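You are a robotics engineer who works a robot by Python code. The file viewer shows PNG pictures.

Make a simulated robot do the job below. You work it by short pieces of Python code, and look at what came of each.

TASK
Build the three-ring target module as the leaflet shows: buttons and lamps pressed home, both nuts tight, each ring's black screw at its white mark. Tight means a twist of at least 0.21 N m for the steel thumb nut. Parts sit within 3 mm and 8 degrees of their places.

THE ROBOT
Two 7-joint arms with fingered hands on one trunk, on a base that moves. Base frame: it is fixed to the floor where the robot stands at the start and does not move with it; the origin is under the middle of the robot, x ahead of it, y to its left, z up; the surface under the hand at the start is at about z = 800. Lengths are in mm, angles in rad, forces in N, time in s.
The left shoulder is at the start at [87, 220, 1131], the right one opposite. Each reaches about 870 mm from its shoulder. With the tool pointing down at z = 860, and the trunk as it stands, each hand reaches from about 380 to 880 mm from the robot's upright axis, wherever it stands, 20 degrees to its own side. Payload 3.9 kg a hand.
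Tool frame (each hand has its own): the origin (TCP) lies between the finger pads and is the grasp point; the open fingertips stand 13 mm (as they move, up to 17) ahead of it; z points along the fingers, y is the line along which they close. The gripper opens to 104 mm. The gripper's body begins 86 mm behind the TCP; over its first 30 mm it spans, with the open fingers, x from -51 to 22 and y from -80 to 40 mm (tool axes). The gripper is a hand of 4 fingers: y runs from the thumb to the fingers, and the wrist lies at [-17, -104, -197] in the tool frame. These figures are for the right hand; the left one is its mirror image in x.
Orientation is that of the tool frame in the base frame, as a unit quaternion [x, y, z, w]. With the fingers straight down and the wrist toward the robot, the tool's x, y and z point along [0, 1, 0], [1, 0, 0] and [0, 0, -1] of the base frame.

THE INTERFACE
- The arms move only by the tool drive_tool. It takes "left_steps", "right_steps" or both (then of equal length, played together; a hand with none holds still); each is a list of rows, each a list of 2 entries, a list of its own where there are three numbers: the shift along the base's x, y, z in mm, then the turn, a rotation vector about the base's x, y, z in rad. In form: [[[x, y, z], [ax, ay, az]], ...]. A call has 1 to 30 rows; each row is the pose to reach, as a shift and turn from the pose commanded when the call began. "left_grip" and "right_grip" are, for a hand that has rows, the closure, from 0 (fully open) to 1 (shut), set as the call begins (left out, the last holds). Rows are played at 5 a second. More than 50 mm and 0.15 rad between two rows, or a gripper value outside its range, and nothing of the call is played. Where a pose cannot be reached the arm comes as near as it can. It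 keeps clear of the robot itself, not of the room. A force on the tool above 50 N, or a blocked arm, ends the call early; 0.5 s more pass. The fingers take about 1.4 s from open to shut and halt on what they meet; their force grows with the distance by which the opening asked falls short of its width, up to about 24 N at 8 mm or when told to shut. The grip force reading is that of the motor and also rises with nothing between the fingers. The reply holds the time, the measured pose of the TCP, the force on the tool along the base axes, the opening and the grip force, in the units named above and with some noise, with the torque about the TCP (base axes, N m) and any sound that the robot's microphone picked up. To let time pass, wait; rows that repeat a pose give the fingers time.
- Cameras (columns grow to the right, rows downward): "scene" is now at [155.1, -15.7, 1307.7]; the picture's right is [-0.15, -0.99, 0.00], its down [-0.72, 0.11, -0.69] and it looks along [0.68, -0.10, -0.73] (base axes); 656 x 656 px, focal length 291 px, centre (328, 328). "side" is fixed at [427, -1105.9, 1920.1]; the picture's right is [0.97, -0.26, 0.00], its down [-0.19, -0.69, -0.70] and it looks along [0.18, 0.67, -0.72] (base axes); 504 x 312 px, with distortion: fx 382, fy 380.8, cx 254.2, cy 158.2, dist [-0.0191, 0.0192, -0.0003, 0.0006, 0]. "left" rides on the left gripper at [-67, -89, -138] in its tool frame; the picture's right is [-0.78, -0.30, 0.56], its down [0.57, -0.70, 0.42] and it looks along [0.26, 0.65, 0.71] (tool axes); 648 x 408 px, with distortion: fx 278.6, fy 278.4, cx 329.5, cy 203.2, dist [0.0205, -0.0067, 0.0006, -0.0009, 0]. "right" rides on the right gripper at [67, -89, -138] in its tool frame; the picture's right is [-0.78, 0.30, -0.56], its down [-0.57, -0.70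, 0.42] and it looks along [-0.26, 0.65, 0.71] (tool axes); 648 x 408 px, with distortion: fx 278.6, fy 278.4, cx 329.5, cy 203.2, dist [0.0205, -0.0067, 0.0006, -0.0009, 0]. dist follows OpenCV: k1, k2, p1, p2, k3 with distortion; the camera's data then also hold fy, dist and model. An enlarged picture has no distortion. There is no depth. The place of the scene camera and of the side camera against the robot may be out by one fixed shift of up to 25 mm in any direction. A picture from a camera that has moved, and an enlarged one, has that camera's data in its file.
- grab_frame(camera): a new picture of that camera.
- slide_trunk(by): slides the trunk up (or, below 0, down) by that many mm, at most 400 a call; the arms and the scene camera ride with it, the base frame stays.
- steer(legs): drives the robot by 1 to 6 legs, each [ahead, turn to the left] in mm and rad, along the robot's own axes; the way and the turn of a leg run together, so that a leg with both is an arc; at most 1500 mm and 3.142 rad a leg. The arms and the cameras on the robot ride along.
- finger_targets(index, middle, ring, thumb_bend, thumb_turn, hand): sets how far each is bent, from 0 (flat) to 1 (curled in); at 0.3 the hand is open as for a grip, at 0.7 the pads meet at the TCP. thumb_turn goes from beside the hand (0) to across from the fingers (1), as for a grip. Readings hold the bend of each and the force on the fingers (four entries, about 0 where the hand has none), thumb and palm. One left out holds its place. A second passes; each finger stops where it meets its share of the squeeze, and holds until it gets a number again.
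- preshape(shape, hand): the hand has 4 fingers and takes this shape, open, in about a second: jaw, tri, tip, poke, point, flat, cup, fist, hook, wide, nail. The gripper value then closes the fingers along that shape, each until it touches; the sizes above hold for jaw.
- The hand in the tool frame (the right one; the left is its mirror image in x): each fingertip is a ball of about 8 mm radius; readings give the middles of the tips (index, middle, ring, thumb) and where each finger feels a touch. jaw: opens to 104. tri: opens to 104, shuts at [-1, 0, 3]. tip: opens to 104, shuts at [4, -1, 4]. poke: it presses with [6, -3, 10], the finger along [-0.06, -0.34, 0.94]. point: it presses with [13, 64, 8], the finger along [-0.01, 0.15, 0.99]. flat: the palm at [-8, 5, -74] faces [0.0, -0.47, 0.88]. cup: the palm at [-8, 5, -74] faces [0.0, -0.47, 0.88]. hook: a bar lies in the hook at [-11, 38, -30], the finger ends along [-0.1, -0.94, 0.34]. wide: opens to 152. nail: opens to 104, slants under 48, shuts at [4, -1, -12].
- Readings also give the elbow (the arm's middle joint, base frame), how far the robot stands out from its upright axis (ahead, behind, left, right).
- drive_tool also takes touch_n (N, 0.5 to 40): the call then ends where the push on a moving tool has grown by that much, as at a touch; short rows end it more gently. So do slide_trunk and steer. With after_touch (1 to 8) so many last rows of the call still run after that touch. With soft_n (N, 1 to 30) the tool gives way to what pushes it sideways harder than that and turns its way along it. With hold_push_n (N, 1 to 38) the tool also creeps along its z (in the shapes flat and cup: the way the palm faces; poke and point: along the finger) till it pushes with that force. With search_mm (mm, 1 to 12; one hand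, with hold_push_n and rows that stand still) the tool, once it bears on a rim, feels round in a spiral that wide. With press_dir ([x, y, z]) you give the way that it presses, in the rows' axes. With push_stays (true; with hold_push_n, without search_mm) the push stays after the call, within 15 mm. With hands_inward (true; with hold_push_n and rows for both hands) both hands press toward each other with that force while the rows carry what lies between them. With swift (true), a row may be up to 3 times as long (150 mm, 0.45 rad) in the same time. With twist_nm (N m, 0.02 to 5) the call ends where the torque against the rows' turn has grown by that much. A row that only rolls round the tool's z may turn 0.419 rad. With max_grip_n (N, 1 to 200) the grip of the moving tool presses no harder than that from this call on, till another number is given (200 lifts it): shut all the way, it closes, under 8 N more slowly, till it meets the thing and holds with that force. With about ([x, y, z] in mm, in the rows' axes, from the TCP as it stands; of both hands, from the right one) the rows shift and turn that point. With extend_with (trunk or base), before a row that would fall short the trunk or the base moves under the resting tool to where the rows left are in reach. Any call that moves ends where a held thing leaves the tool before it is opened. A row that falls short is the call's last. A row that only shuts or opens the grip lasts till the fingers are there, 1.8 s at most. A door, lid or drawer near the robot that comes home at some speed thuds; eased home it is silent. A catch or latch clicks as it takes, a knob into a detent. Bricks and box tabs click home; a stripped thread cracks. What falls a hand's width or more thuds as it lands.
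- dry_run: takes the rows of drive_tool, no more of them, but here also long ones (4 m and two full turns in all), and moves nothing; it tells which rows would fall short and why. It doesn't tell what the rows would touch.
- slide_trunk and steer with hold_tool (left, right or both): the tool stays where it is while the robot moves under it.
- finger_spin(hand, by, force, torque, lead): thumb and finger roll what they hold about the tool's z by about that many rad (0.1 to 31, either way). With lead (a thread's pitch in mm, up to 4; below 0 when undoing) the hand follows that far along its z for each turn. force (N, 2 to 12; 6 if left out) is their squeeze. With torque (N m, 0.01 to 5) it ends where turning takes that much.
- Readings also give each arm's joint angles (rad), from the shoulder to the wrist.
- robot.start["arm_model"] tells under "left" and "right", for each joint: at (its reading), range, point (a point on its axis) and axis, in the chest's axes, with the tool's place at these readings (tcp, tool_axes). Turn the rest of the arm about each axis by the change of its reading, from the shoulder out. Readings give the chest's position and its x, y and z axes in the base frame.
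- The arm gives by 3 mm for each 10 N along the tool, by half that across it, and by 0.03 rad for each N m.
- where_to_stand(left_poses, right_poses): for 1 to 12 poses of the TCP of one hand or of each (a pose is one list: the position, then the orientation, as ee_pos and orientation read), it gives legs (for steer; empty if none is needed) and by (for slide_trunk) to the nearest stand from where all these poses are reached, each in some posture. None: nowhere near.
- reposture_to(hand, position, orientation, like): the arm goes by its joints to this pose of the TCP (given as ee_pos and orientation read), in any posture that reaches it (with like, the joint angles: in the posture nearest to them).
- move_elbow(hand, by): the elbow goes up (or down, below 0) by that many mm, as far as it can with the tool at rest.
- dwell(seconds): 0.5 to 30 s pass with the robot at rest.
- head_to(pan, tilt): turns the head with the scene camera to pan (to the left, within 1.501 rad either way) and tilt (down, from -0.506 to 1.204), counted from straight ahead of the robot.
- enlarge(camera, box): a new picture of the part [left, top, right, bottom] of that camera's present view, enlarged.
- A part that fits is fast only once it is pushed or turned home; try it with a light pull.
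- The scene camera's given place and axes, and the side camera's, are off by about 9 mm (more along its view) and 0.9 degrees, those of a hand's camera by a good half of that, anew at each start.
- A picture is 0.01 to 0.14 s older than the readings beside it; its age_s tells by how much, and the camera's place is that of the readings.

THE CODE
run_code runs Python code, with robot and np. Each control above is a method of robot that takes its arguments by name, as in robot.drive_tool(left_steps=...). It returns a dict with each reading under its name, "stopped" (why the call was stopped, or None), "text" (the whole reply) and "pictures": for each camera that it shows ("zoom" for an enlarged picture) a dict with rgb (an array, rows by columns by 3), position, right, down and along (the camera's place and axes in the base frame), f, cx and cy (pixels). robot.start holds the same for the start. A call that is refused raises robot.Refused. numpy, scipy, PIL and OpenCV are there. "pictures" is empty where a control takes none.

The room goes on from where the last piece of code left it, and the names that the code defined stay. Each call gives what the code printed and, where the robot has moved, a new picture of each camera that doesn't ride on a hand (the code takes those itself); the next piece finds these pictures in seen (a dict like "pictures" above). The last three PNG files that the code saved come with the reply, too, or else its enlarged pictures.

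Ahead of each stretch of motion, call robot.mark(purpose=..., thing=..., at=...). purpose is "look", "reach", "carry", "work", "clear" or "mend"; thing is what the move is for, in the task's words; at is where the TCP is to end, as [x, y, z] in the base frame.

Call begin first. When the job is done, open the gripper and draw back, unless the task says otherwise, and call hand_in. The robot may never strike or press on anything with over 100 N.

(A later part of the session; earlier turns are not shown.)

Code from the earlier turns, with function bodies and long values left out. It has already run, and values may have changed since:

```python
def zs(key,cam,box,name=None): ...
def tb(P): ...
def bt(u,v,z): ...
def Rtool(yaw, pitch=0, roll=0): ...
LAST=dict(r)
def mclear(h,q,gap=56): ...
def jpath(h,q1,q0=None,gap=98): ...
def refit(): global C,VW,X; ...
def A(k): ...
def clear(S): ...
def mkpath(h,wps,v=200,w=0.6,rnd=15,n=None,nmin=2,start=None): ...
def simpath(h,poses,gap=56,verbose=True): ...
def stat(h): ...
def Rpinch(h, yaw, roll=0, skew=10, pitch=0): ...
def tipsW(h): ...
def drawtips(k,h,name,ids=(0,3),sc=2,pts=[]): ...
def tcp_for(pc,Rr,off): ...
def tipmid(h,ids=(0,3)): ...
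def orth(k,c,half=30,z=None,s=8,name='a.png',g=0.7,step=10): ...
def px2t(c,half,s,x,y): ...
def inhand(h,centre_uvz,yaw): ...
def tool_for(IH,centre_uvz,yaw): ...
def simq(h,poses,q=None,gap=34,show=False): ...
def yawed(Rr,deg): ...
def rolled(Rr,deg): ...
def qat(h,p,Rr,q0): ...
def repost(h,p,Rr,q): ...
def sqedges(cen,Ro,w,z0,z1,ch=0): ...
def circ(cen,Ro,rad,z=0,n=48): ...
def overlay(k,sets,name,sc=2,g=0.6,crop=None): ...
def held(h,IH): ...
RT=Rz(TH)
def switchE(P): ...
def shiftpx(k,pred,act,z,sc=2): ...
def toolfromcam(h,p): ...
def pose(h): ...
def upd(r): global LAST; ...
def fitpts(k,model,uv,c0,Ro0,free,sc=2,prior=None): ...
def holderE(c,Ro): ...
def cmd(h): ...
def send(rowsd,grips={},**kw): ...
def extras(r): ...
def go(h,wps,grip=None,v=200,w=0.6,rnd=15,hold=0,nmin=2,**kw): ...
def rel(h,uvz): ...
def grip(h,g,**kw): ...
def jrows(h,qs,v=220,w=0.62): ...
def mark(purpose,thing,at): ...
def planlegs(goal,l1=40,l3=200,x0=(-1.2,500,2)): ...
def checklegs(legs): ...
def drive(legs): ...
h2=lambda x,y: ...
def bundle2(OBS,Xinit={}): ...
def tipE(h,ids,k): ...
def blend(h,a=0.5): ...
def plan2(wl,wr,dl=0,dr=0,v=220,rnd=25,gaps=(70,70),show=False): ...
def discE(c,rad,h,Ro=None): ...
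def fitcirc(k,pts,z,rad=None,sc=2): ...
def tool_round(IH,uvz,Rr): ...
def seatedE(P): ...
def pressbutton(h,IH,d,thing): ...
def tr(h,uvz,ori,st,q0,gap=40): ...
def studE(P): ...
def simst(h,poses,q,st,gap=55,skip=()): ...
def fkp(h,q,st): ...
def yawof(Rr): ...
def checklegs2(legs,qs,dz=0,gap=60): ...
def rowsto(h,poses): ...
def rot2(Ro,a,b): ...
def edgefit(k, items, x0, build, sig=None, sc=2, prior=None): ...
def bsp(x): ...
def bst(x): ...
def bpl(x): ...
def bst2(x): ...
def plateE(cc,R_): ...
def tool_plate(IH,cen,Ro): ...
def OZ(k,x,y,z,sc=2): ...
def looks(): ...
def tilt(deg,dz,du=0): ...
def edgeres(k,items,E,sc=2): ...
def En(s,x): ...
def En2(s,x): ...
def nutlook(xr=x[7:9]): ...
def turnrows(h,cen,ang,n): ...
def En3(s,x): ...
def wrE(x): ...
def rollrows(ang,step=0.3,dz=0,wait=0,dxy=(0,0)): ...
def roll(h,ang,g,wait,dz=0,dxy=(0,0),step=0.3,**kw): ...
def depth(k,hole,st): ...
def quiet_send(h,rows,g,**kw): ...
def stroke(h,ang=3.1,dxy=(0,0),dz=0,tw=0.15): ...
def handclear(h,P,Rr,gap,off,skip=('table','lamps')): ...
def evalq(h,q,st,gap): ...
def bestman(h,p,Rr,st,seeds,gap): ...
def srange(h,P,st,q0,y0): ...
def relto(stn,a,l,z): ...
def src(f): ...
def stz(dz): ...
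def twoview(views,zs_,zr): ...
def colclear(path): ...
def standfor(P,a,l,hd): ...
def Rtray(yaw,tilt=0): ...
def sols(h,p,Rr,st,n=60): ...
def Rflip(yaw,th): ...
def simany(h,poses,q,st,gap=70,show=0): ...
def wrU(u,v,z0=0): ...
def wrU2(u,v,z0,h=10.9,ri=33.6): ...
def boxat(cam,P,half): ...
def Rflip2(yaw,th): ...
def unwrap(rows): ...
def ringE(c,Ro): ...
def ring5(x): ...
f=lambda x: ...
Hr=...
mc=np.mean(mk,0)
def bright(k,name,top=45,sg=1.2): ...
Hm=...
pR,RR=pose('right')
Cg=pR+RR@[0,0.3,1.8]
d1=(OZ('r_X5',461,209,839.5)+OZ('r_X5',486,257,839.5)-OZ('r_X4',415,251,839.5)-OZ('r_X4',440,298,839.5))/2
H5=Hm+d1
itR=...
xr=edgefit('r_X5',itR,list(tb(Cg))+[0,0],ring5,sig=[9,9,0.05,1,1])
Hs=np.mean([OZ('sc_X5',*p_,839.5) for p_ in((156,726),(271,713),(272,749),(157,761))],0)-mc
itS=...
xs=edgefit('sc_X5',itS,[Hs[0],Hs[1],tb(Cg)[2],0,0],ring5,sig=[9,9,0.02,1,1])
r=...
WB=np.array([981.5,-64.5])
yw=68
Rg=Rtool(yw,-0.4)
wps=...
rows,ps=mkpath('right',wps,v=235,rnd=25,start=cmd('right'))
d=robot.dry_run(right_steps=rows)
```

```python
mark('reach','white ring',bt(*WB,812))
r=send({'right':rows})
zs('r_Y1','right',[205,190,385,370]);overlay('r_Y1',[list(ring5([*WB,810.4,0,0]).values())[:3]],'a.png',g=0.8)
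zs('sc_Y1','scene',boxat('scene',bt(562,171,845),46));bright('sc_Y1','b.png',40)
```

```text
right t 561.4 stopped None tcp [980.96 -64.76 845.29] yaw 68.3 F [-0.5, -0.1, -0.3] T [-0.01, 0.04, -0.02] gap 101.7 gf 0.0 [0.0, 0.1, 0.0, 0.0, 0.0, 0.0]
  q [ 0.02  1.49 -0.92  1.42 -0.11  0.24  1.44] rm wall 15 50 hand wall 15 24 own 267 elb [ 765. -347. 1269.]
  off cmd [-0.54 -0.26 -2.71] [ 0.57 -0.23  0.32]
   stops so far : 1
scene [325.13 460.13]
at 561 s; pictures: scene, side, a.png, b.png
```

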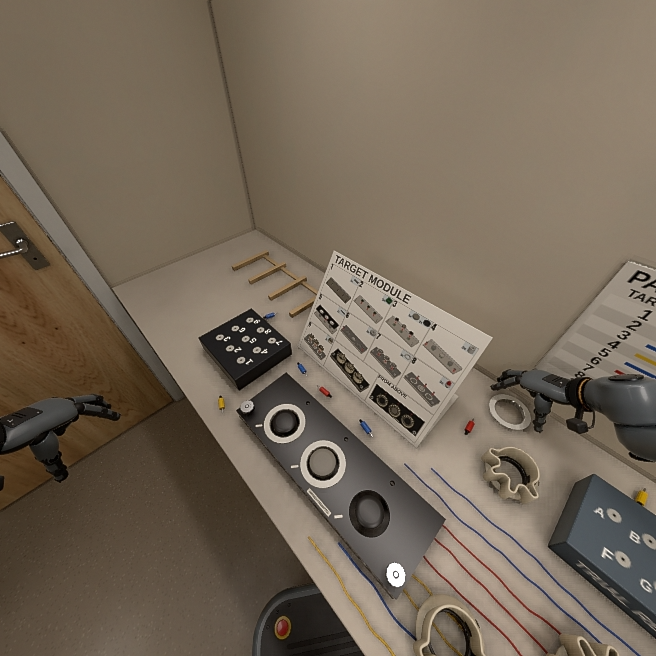

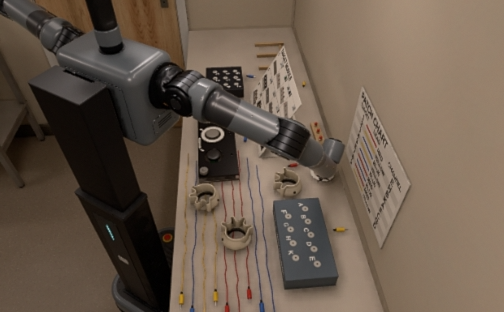

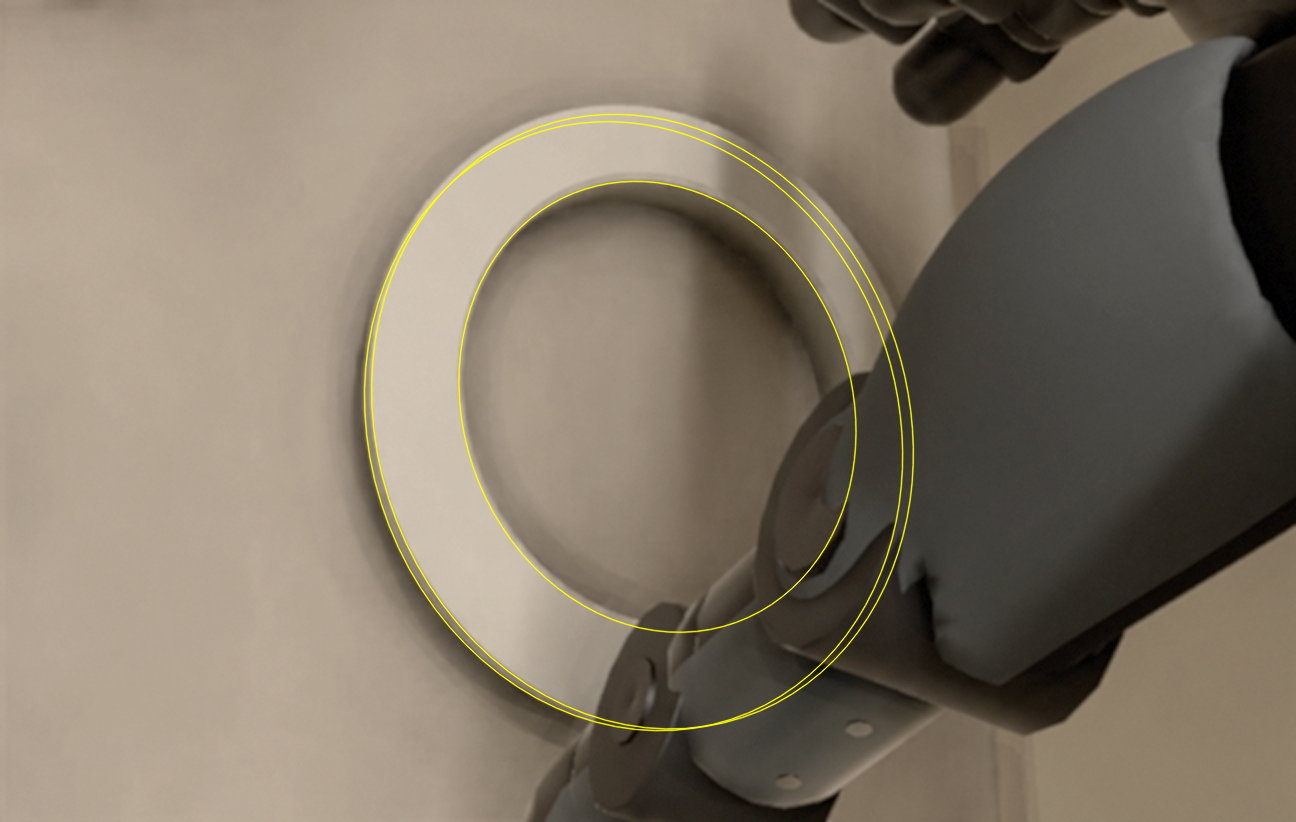

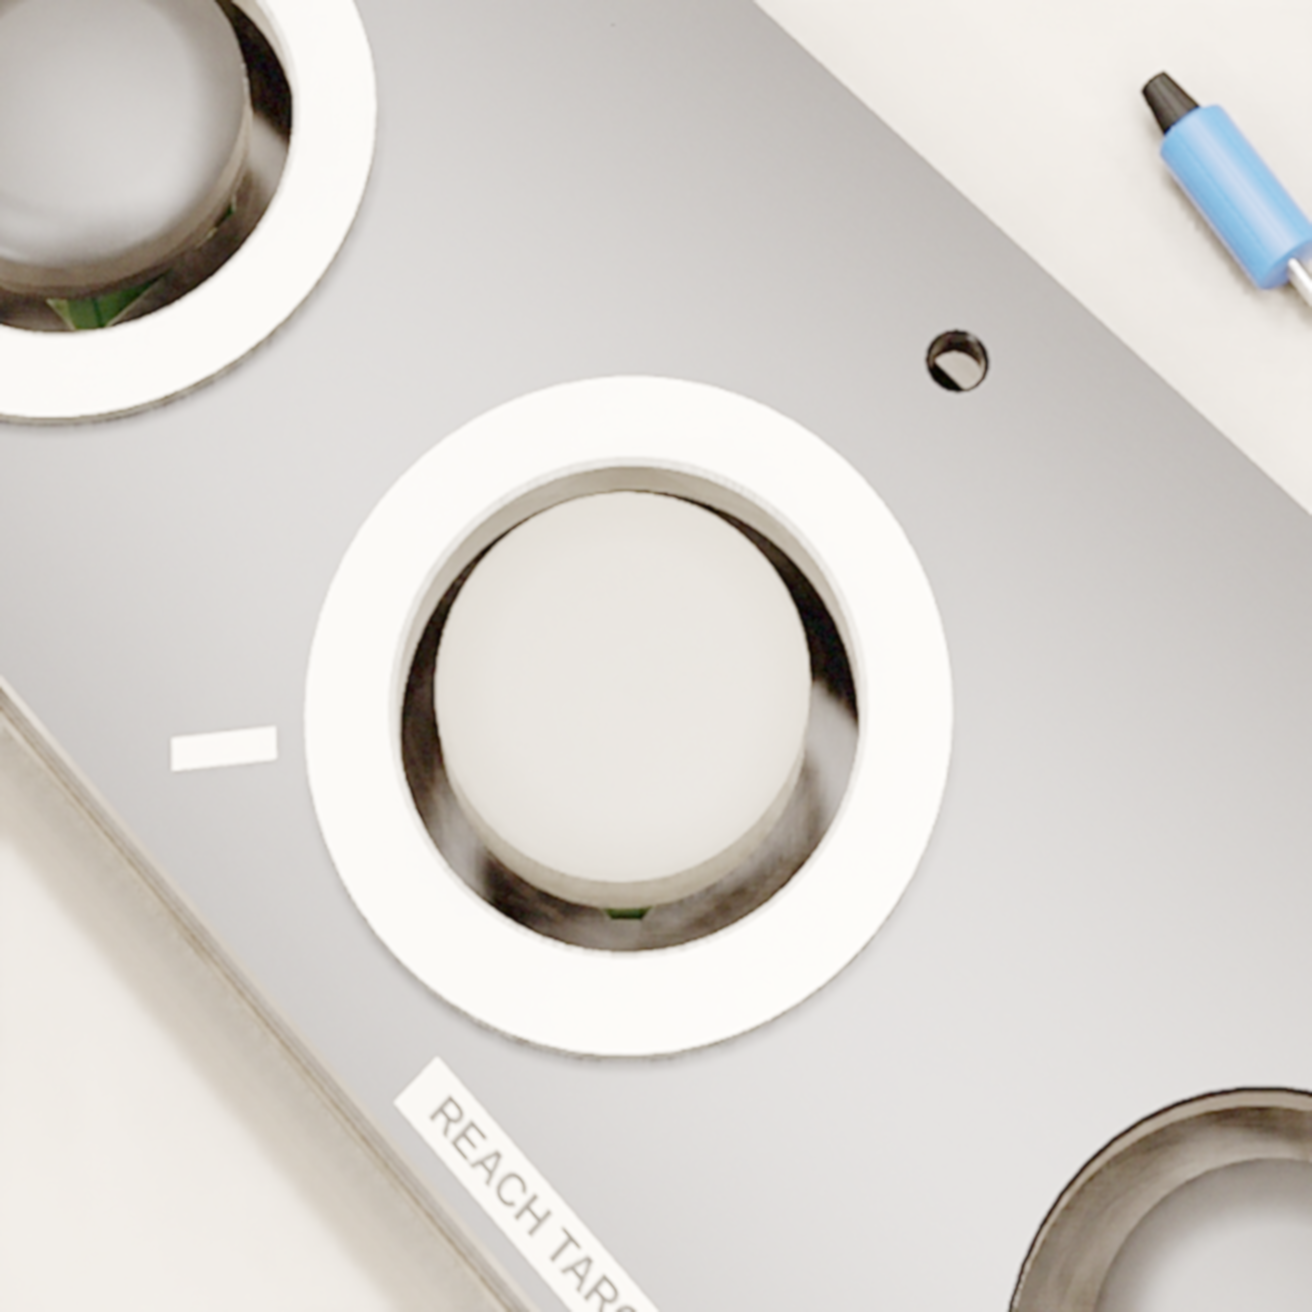

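```python
zs('r_lampA','right',boxat('right',bt(1012,155,825),50));overlay('r_lampA',[[circ(bt(1012.7,v_,826),RT,7.5,0) for v_ in(113.7,158.6,203.5)]],'b.png',g=0.7)
WBm=(np.r_[WB,0]+OZ('r_Y1',640,410,810.4)-OZ('r_Y1',639,418,810.4))[:2];print(WBm)
blend('right',0.5)
Pg=bt(*WBm,816)-Rg@[0.3,0.3,0]
rows,ps=mkpath('right',[(Pg+[0,0,14],Rg),(Pg,Rg)],v=90,rnd=5,start=cmd('right'))
rows+=[[list(np.array(rows[-1][0])+[0,0,dz]),rows[-1][1]] for dz in(-1.5,-3,-4.5,-6,-7.5)]
r=send({'right':rows},touch_n=1.6)
print(tb(tipsW('right')))
zs('r_Y2','right',[190,130,410,350]);overlay('r_Y2',[list(ring5([*WBm,810.4,0,0]).values())[:3],tipE('right',[0,1,3],'r_Y2')],'a.png',g=0.8)
```

```text
right [335.79  85.24]
[981.61 -63.27]
right t 564.2 stopped stopped in row 9 (right hand): the force on the tool changed by as much as was asked; the commanded pose now lies on the row's line, as far along as the tool got tcp [982.31 -65.33 811.69] yaw 68.2 F [0.3, 0.4, -0.1] T [-0.02, 0.02, -0.01] gap 101.0 gf 0.1 [0.0, 0.1, 0.0, 0.0, 0.1, 0.1]
  q [ 0.04  1.38 -0.94  1.31 -0.12  0.25  1.39] rm wall 15 49 hand wall 15 23 own 261 elb [ 762. -339. 1238.]
   stops so far : 1
[[ 992.74   -6.25  810.07]
 [1014.85  -13.44  809.71]
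 [1007.72  -84.17  864.86]
 [ 960.4  -121.04  809.39]]
at 564 s; pictures: scene, side, b.png, a.png
```

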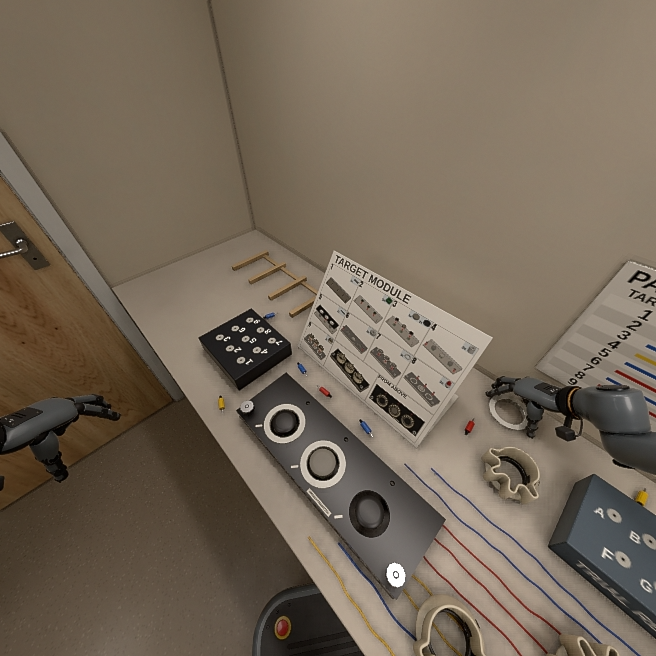

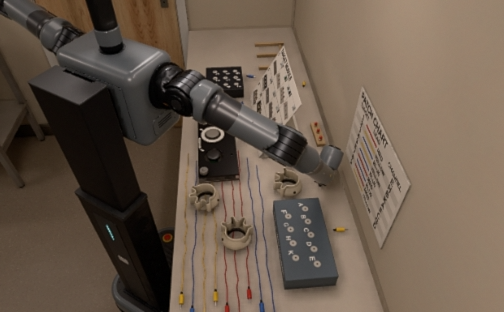

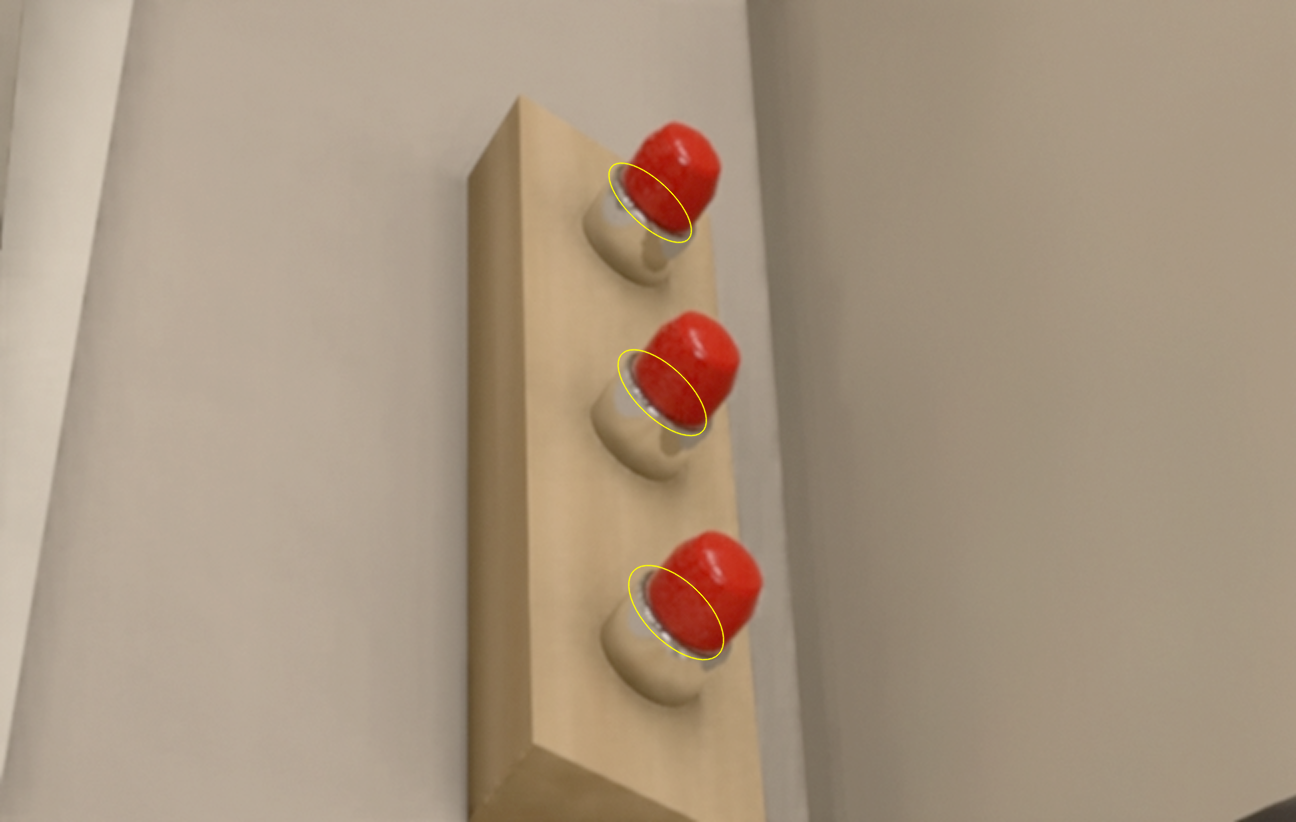

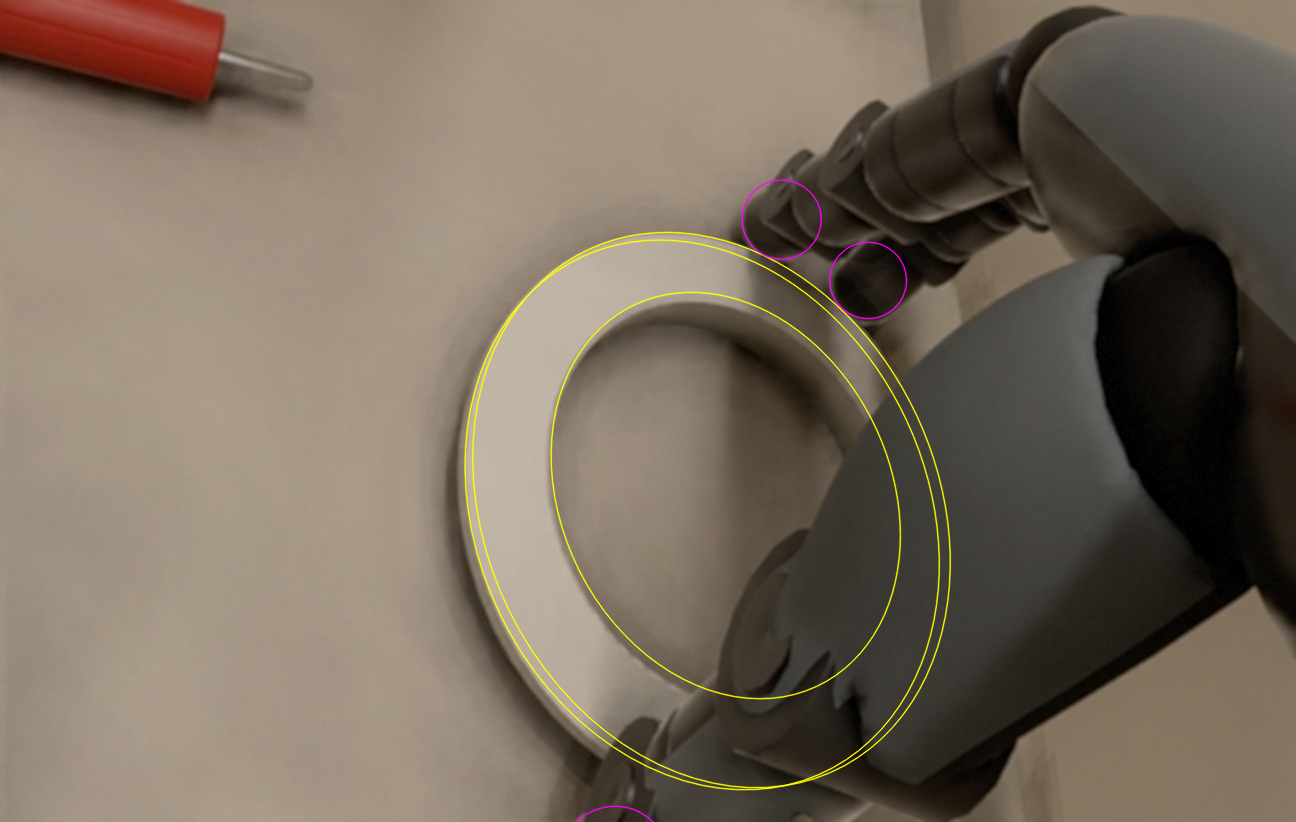

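```python
w=cmd('right')[1][:,0]*np.radians(0.6)
r=send({'right':[[[0,0,0.5],list(map(float,w))]]*6},{'right':1},max_grip_n=8)
print(LAST['right_fingertips'],tb(tipsW('right')))
zs('r_Y3','right',[190,130,410,350]);overlay('r_Y3',[tipE('right',[0,1,3],'r_Y3')],'a.png',g=0.8)
p0,R0c=cmd('right')
Rp=Rtool(135,0)
wps=[(p0+bt(-6,-4,85),R0c),(bt(830,-100,912),Rtool(88,0)),(bt(690,-55,900),Rtool(116,0)),(bt(575,32,882),Rp),(bt(563.5,40.5,871),Rp)]
rows,ps=mkpath('right',wps,v=225,rnd=22,start=(p0,R0c))
print(len(rows),[handclear('right',p_,R_,94,np.zeros(3)) for p_,R_ in ps[2:]])
d=robot.dry_run(right_steps=rows+[[list(np.array(rows[-1][0])+[0,0,-19]),rows[-1][1]]]);print(d['text'][:200])
```

```text
right t 565.9 stopped None tcp [983.15 -65.43 813.08] yaw 68.2 F [0.4, -0.1, 1.6] T [0.1, -0.08, 0.0] gap 90.4 gf 7.7 [3.8, 3.9, 0.0, 0.0, 6.0, 0.0]
  q [ 0.08  1.39 -0.98  1.31 -0.13  0.25  1.42] rm wall 15 47 hand wall 15 21 own 262 elb [ 765. -336. 1243.]
  off cmd [ 0.85 -0.1   0.89] [-0.27  0.19 -0.02]
   right_mean force : [0.03, -0.22, 1.35]
   right_touch : [[9.7, 47.7, 1.9], [-10.1, 49.1, 7.0], None, [-0.4, -46.3, 0.8]]
   stops so far : 1
[[12.8, 52.1, 3.9], [-10.8, 52.2, 4.3], [-30.0, -6.9, -61.2], [-0.5, -53.3, 3.1]] [[ 990.59  -12.29  809.29]
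 [1012.54  -20.95  808.89]
 [1008.42  -83.09  874.26]
 [ 963.85 -115.11  809.86]]
15 [(44, 'wall', 15), (54, 'r3', 10), (47, 'r3', 10), (50, 'r3', 10), (50, 'r3', 10), (47, 'r3', 10), (44, 'r3', 10), (48, 'r3', 10), (62, 'r3', 10), (61, 'top', 13), (54, 'top', 10), (46, 'top', 10), (39, 'top', 10)]
every row is in reach
right fingertips at the last pose, as now bent (base frame): [[523.0, -10.0, 847.0], [541.0, 4.0, 847.0], [591.0, -33.0, 913.0], [595.0, -87.0, 849.0]]
at 566 s; pictures: scene, side, a.png
```

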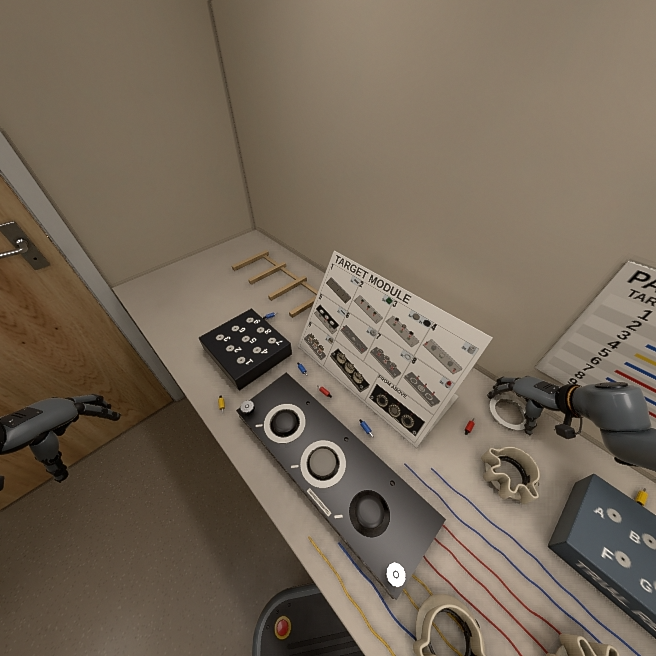

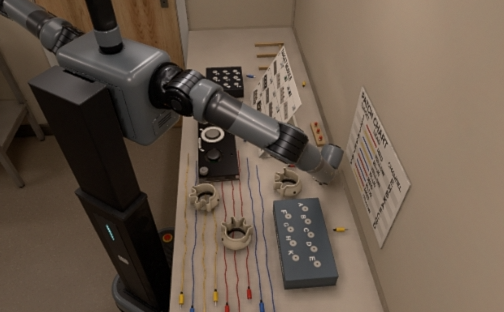

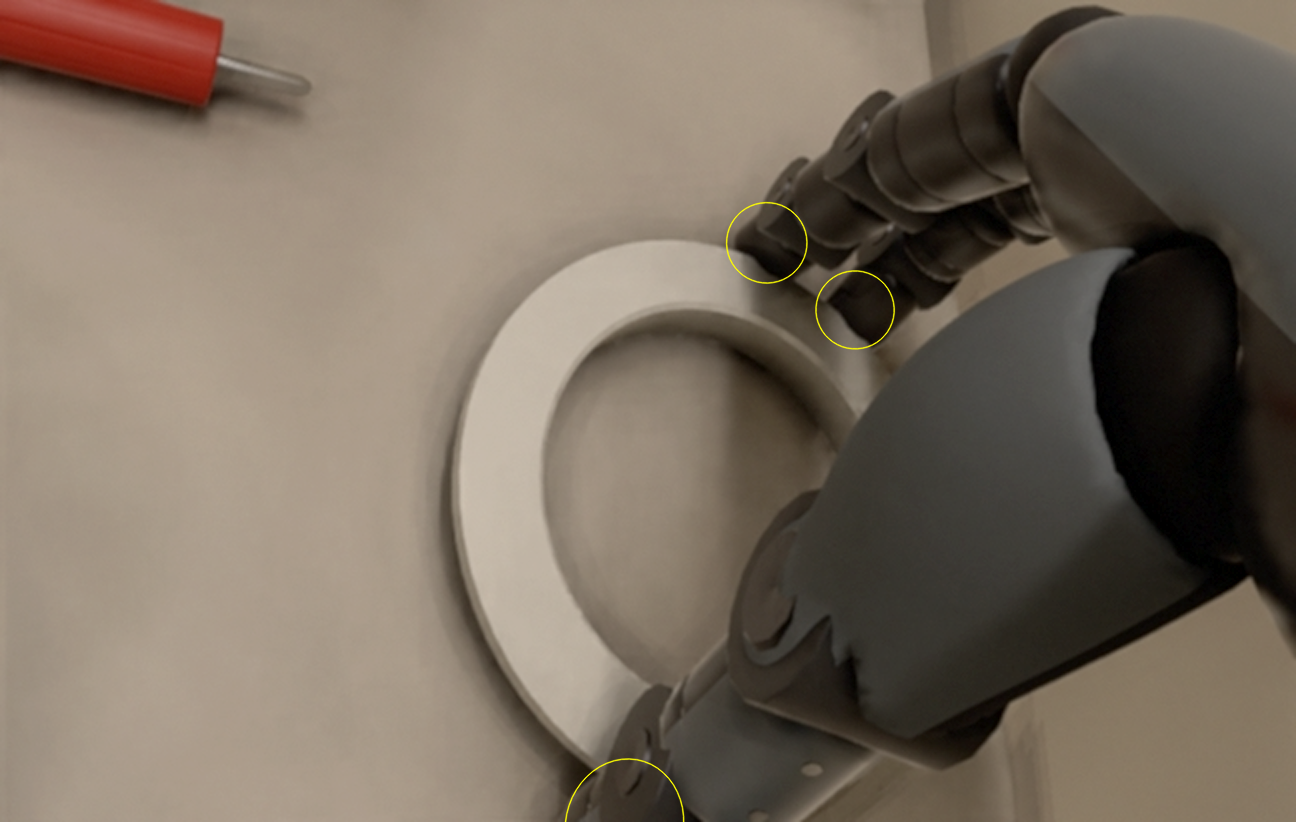

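```python
print(LAST['right_bend'])
mark('carry','white ring',bt(563.5,40.5,852))
r=go('right',[(p0+bt(-2,-1,40),R0c)],v=130)
print(LAST['right_fingertips'],LAST['right_bend'])
zs('r_Y4','right',[190,130,410,350]);overlay('r_Y4',[tipE('right',[0,1,3],'r_Y4')],'a.png',g=0.8)
```

```text
[0.36, 0.36, 1.0, 0.35, 0.99]
right t 567.1 stopped None tcp [979.86 -64.32 852.92] yaw 68.2 F [-0.3, -0.4, 0.7] T [0.01, -0.01, -0.01] gap 90.5 gf 7.8 [3.7, 2.6, 0.0, 0.1, 6.0, 0.0]
  q [ 0.05  1.52 -0.96  1.45 -0.12  0.23  1.47] rm wall 15 50 hand wall 15 24 own 268 elb [ 768. -345. 1280.]
  off cmd [-0.44  2.01  0.73] [-0.27  0.23 -0.02]
   right_touch : [[10.8, 47.6, 1.4], [-9.6, 46.6, 3.4], None, [1.1, -46.6, 1.9]]
   stops so far : 1
[[12.8, 52.1, 3.9], [-10.8, 52.2, 4.3], [-30.1, -5.1, -63.6], [-0.2, -52.9, 2.5]] [0.36, 0.36, 1.0, 0.34, 0.98]
at 567 s; pictures: scene, side, a.png
```

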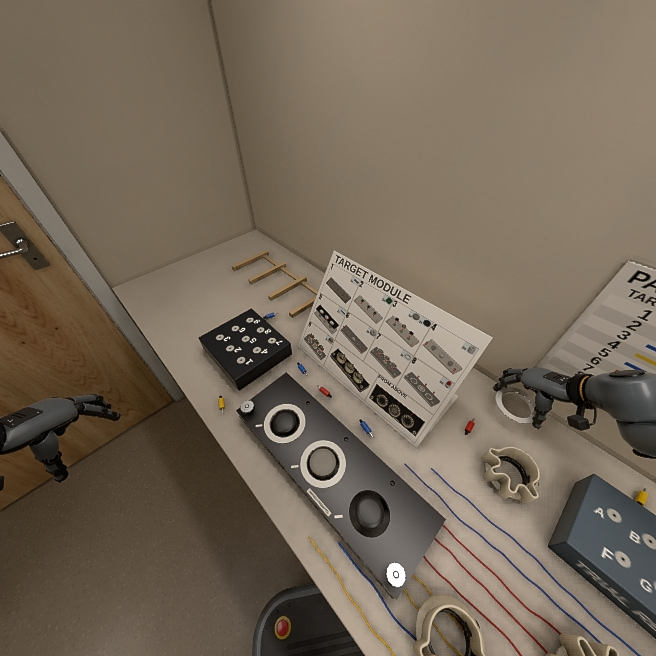

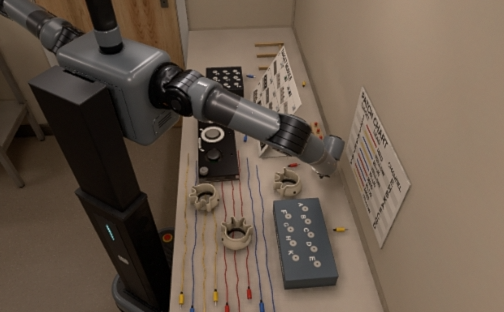

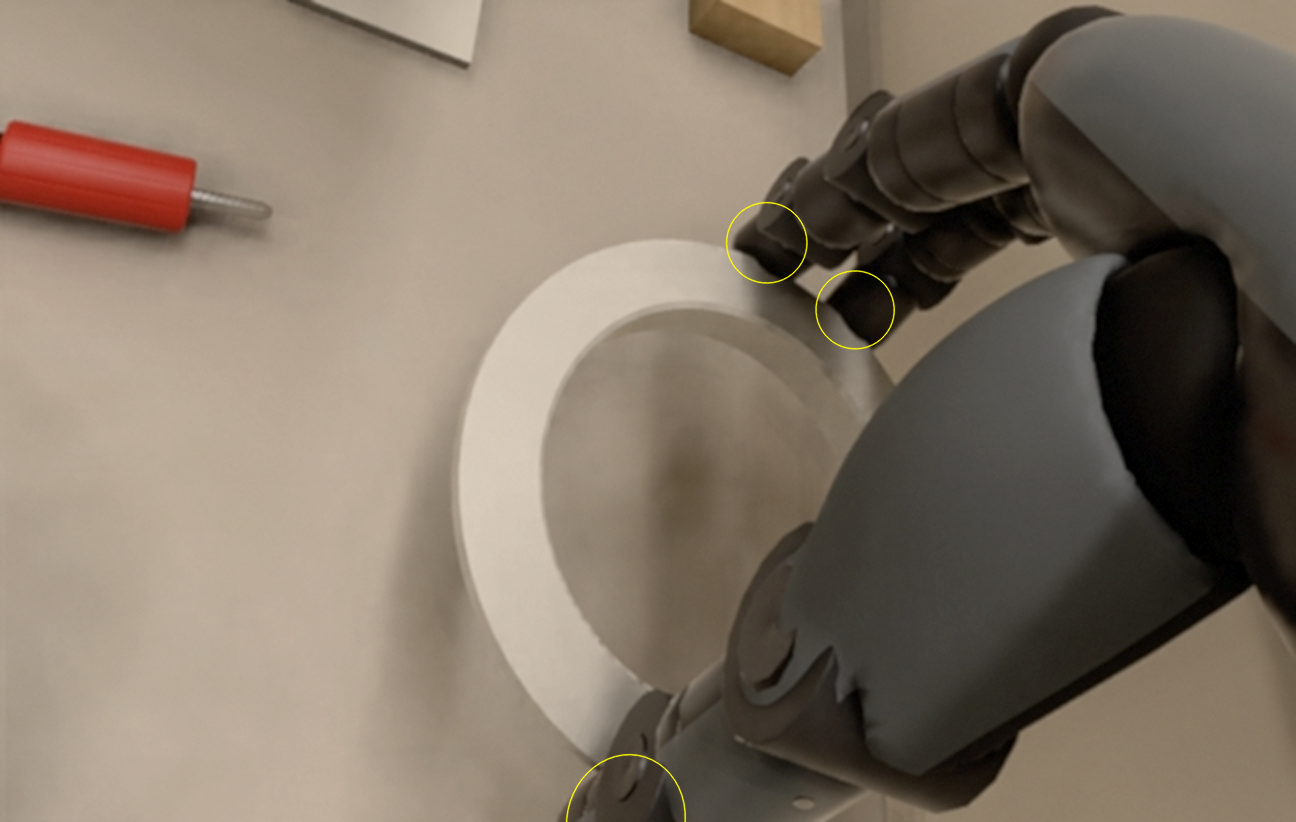

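```python
p0,R0c=cmd('right')
Rp=Rtool(135,-0.2)
wps=[(p0+bt(-12,-6,50),R0c),(bt(830,-100,912),Rtool(88,0)),(bt(690,-55,900),Rtool(116,0)),(bt(575,32,882),Rp),(bt(564.5,41.5,869),Rp)]
rows,ps=mkpath('right',wps,v=225,rnd=22,start=(p0,R0c))
d=robot.dry_run(right_steps=rows);print(d['text'][:100])
if 'every row' in d['text']:
    r=send({'right':rows})
    print(tb(tipsW('right')))
    zs('r_Y5','right',[200,150,390,340]);bright('r_Y5','a.png',30)
    zs('sc_Y5','scene',boxat('scene',bt(556,46,850),48));bright('sc_Y5','b.png',30)
```

```text
every row is in reach
right fingertips at the last pose, as now bent (base frame): [[524.0, -9.0, 86
right t 570.7 stopped None tcp [563.14  42.57 872.2 ] yaw 134.9 F [-0.2, -0.1, -0.7] T [-0.01, -0.01, 0.0] gap 90.5 gf 8.8 [3.6, 2.6, 0.1, 0.0, 5.8, 0.0]
  q [ 0.42  1.34 -1.23  2.1  -1.7   0.47  2.34] rm leaf 12 107 hand top 10 38 own 91 elb [ 790. -283. 1236.]
  off cmd [-1.36  1.07  3.2 ] [-0.22 -0.16 -0.06]
   right_touch : [[9.6, 47.0, 2.8], [-9.0, 45.2, 3.8], None, [1.1, -46.4, 2.3]]
   stops so far : 1
[[517.28  70.41 868.23]
 [533.92  87.15 867.83]
 [587.99  60.27 935.8 ]
 [600.65   5.26 869.76]]
scene [370.54 510.28]
at 571 s; pictures: scene, side, a.png, b.png
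```

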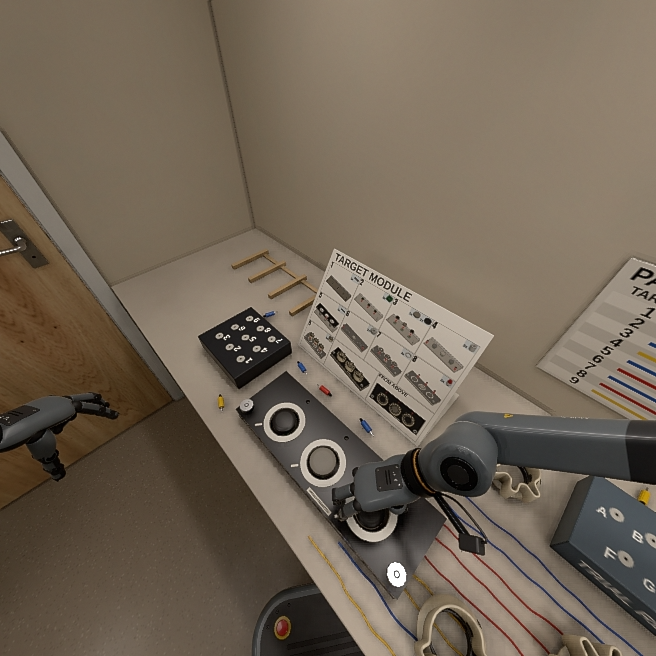

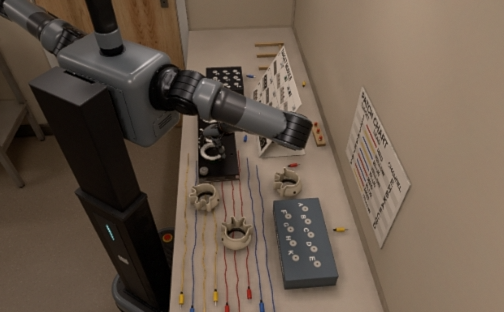

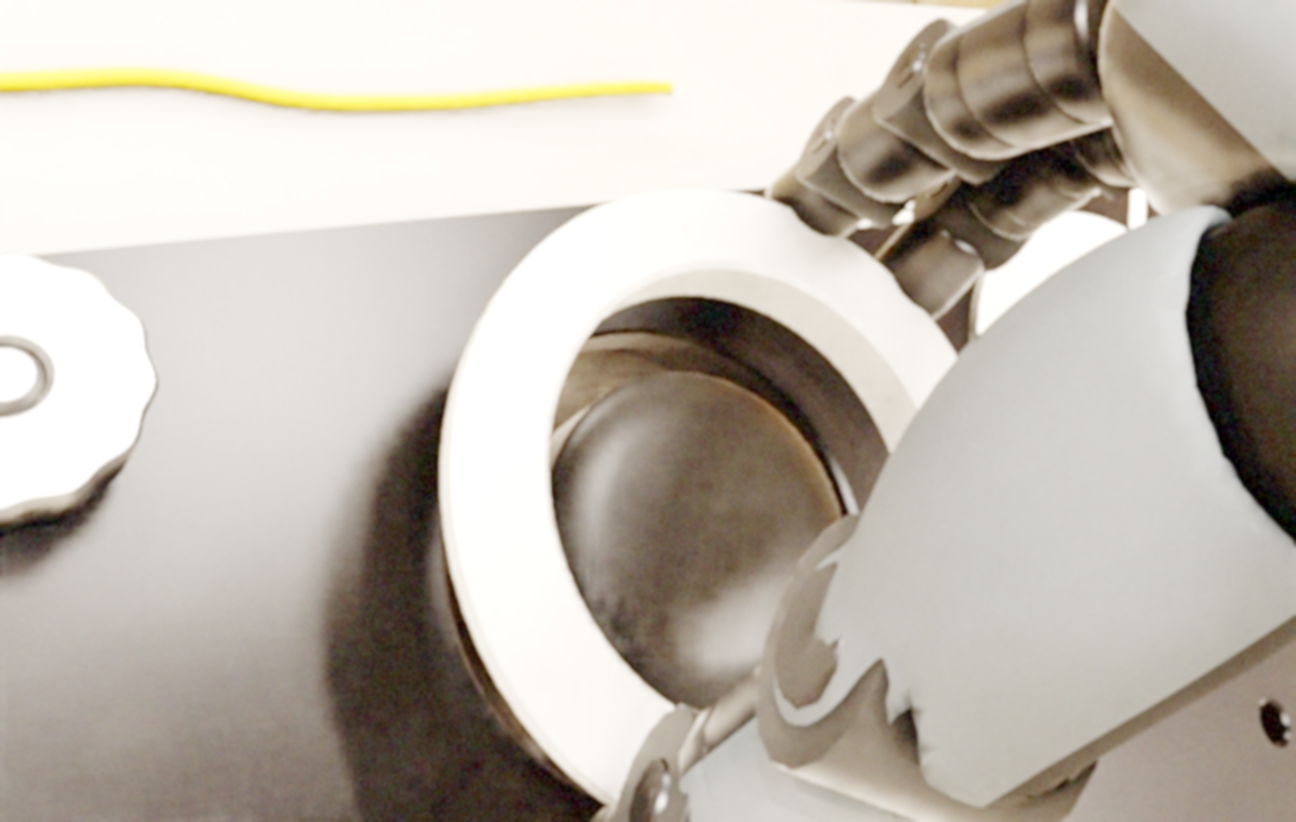

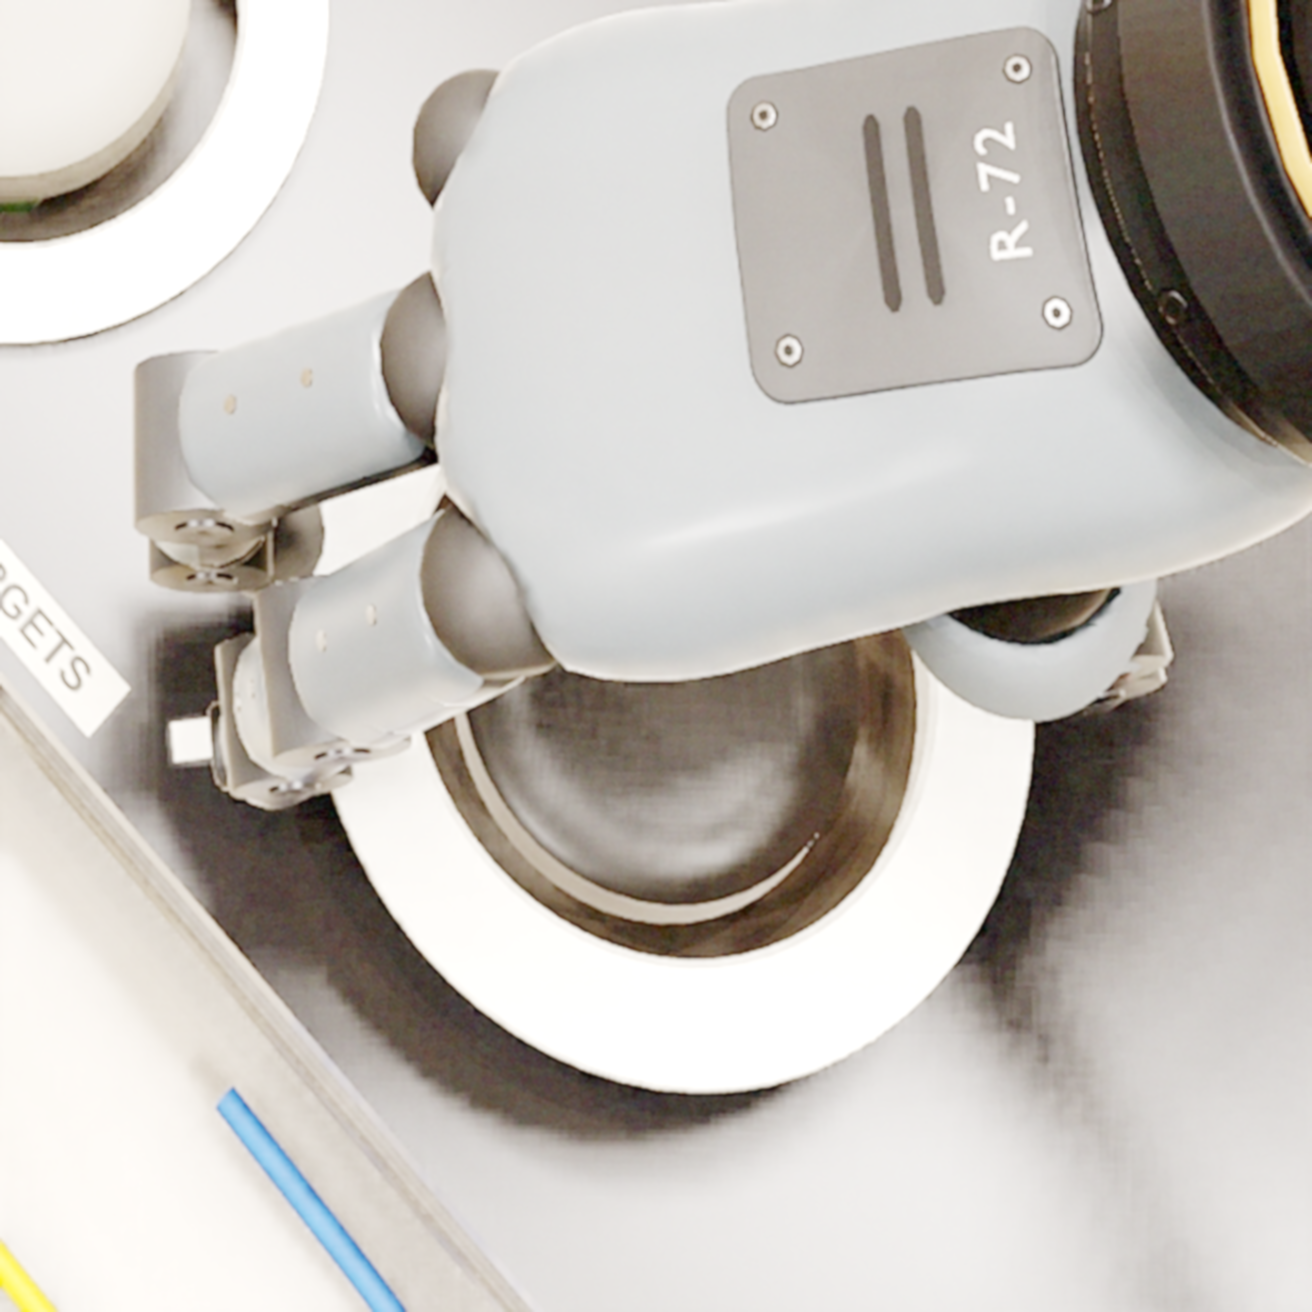

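```python
pR,RR=pose('right');Cg=pR+RR@[0,0.3,1.0];print(tb(Cg))
Hm=tb(fitcirc('r_Y5',[(449,600),(470,670),(510,735),(560,785),(600,332),(660,334),(730,358),(790,410),(835,470)],839.5,38.5))
itR=[('o',[(520,265),(600,205),(680,189),(760,194),(955,350)]),('ob',[(439,470),(447,570),(485,680),(550,768),(458,360)]),('ib',[(620,312),(690,297),(760,313),(830,365),(885,440)]),('i',[(549,470),(560,560),(600,645),(665,705)])]
xr=edgefit('r_Y5',itR,list(tb(Cg))+[0,0],ring5,sig=[9,9,0.05,1,1]);print(xr,xr[:2]-Hm[:2])
# label corners relative to the right hole, from the unobstructed view
LB=[OZ('sc_Hr',*p_,839.5)-Hr for p_ in((87,686),(39,741),(132,725),(135,769))]
Hs=np.mean([OZ('sc_Y5',*p_,839.5)-l for p_,l in zip(((130,688),(89,737),(168,722),(171,762)),LB)],0);print(Hs)
itS=[('o',[(335,800),(380,895),(460,993),(560,1058),(710,1094),(850,1055),(960,955),(1020,840),(1034,740)]),('i',[(425,765),(470,850),(560,928),(690,968),(800,942),(880,865),(925,760)]),('ib',[(917,690)])]
xs=edgefit('sc_Y5',itS,[Hs[0],Hs[1],tb(Cg)[2],0,0],ring5,sig=[9,9,0.02,1,1]);print(xs,xs[:2]-Hs[:2])
xs=edgefit('sc_Y5',itS,[Hs[0],Hs[1],tb(Cg)[2],xr[3],xr[4]],ring5,sig=[9,9,0.02,.1,.1]);print(xs,xs[:2]-Hs[:2])
```

```text
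[562.93  42.78 871.2 ]
circle [565.82  40.92 839.5 ] free r 38.3 rms 0.46
rms px 3.69
[563.33  39.56 871.26   0.25   1.36] [-2.49 -1.36]
[555.16  45.84 839.5 ]
rms px 2.15
[552.61  45.7  871.2   -0.23  -0.98] [-2.55 -0.14]
rms px 2.47
[552.46  45.61 871.2    0.15   1.24] [-2.71 -0.23]
at 571 s; pictures: none, as the robot has not moved
```

```python
blend('right',0.5)
pm=pose('right')[0];Rn_=cmd('right')[1]
Pn=pm+bt(2.6,0.6,-17.5)
r=go('right',[(Pn+[0,0,9],Rn_),(Pn,Rn_)],v=60,rnd=4,touch_n=2)
print(tb(tipsW('right')))
zs('r_Y6','right',[200,150,390,340]);bright('r_Y6','a.png',30)
zs('sc_Y6','scene',boxat('scene',bt(556,46,850),48));bright('sc_Y6','b.png',30)
```

```text
right t 571.9 stopped None tcp [566.82  42.65 853.07] yaw 134.8 F [-0.6, -0.9, 0.0] T [0.0, -0.01, 0.01] gap 88.8 gf 7.8 [4.0, 3.2, 0.0, 0.1, 6.9, 0.0]
  q [ 0.41  1.3  -1.25  2.04 -1.68  0.45  2.28] rm leaf 12 96 hand top 10 20 own 104 elb [ 787. -281. 1224.]
  off cmd [ 1.08 -0.52 -1.63] [-0.33  0.02 -0.22]
   right_touch : [[10.1, 45.8, 3.1], [-8.6, 45.9, 4.8], None, [1.2, -47.5, 0.5]]
   stops so far : 1
[[521.73  70.59 849.27]
 [538.91  86.93 849.08]
 [591.91  60.44 916.56]
 [604.22   5.23 850.62]]
scene [370.54 510.31]
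at 572 s; pictures: scene, side, a.png, b.png
```

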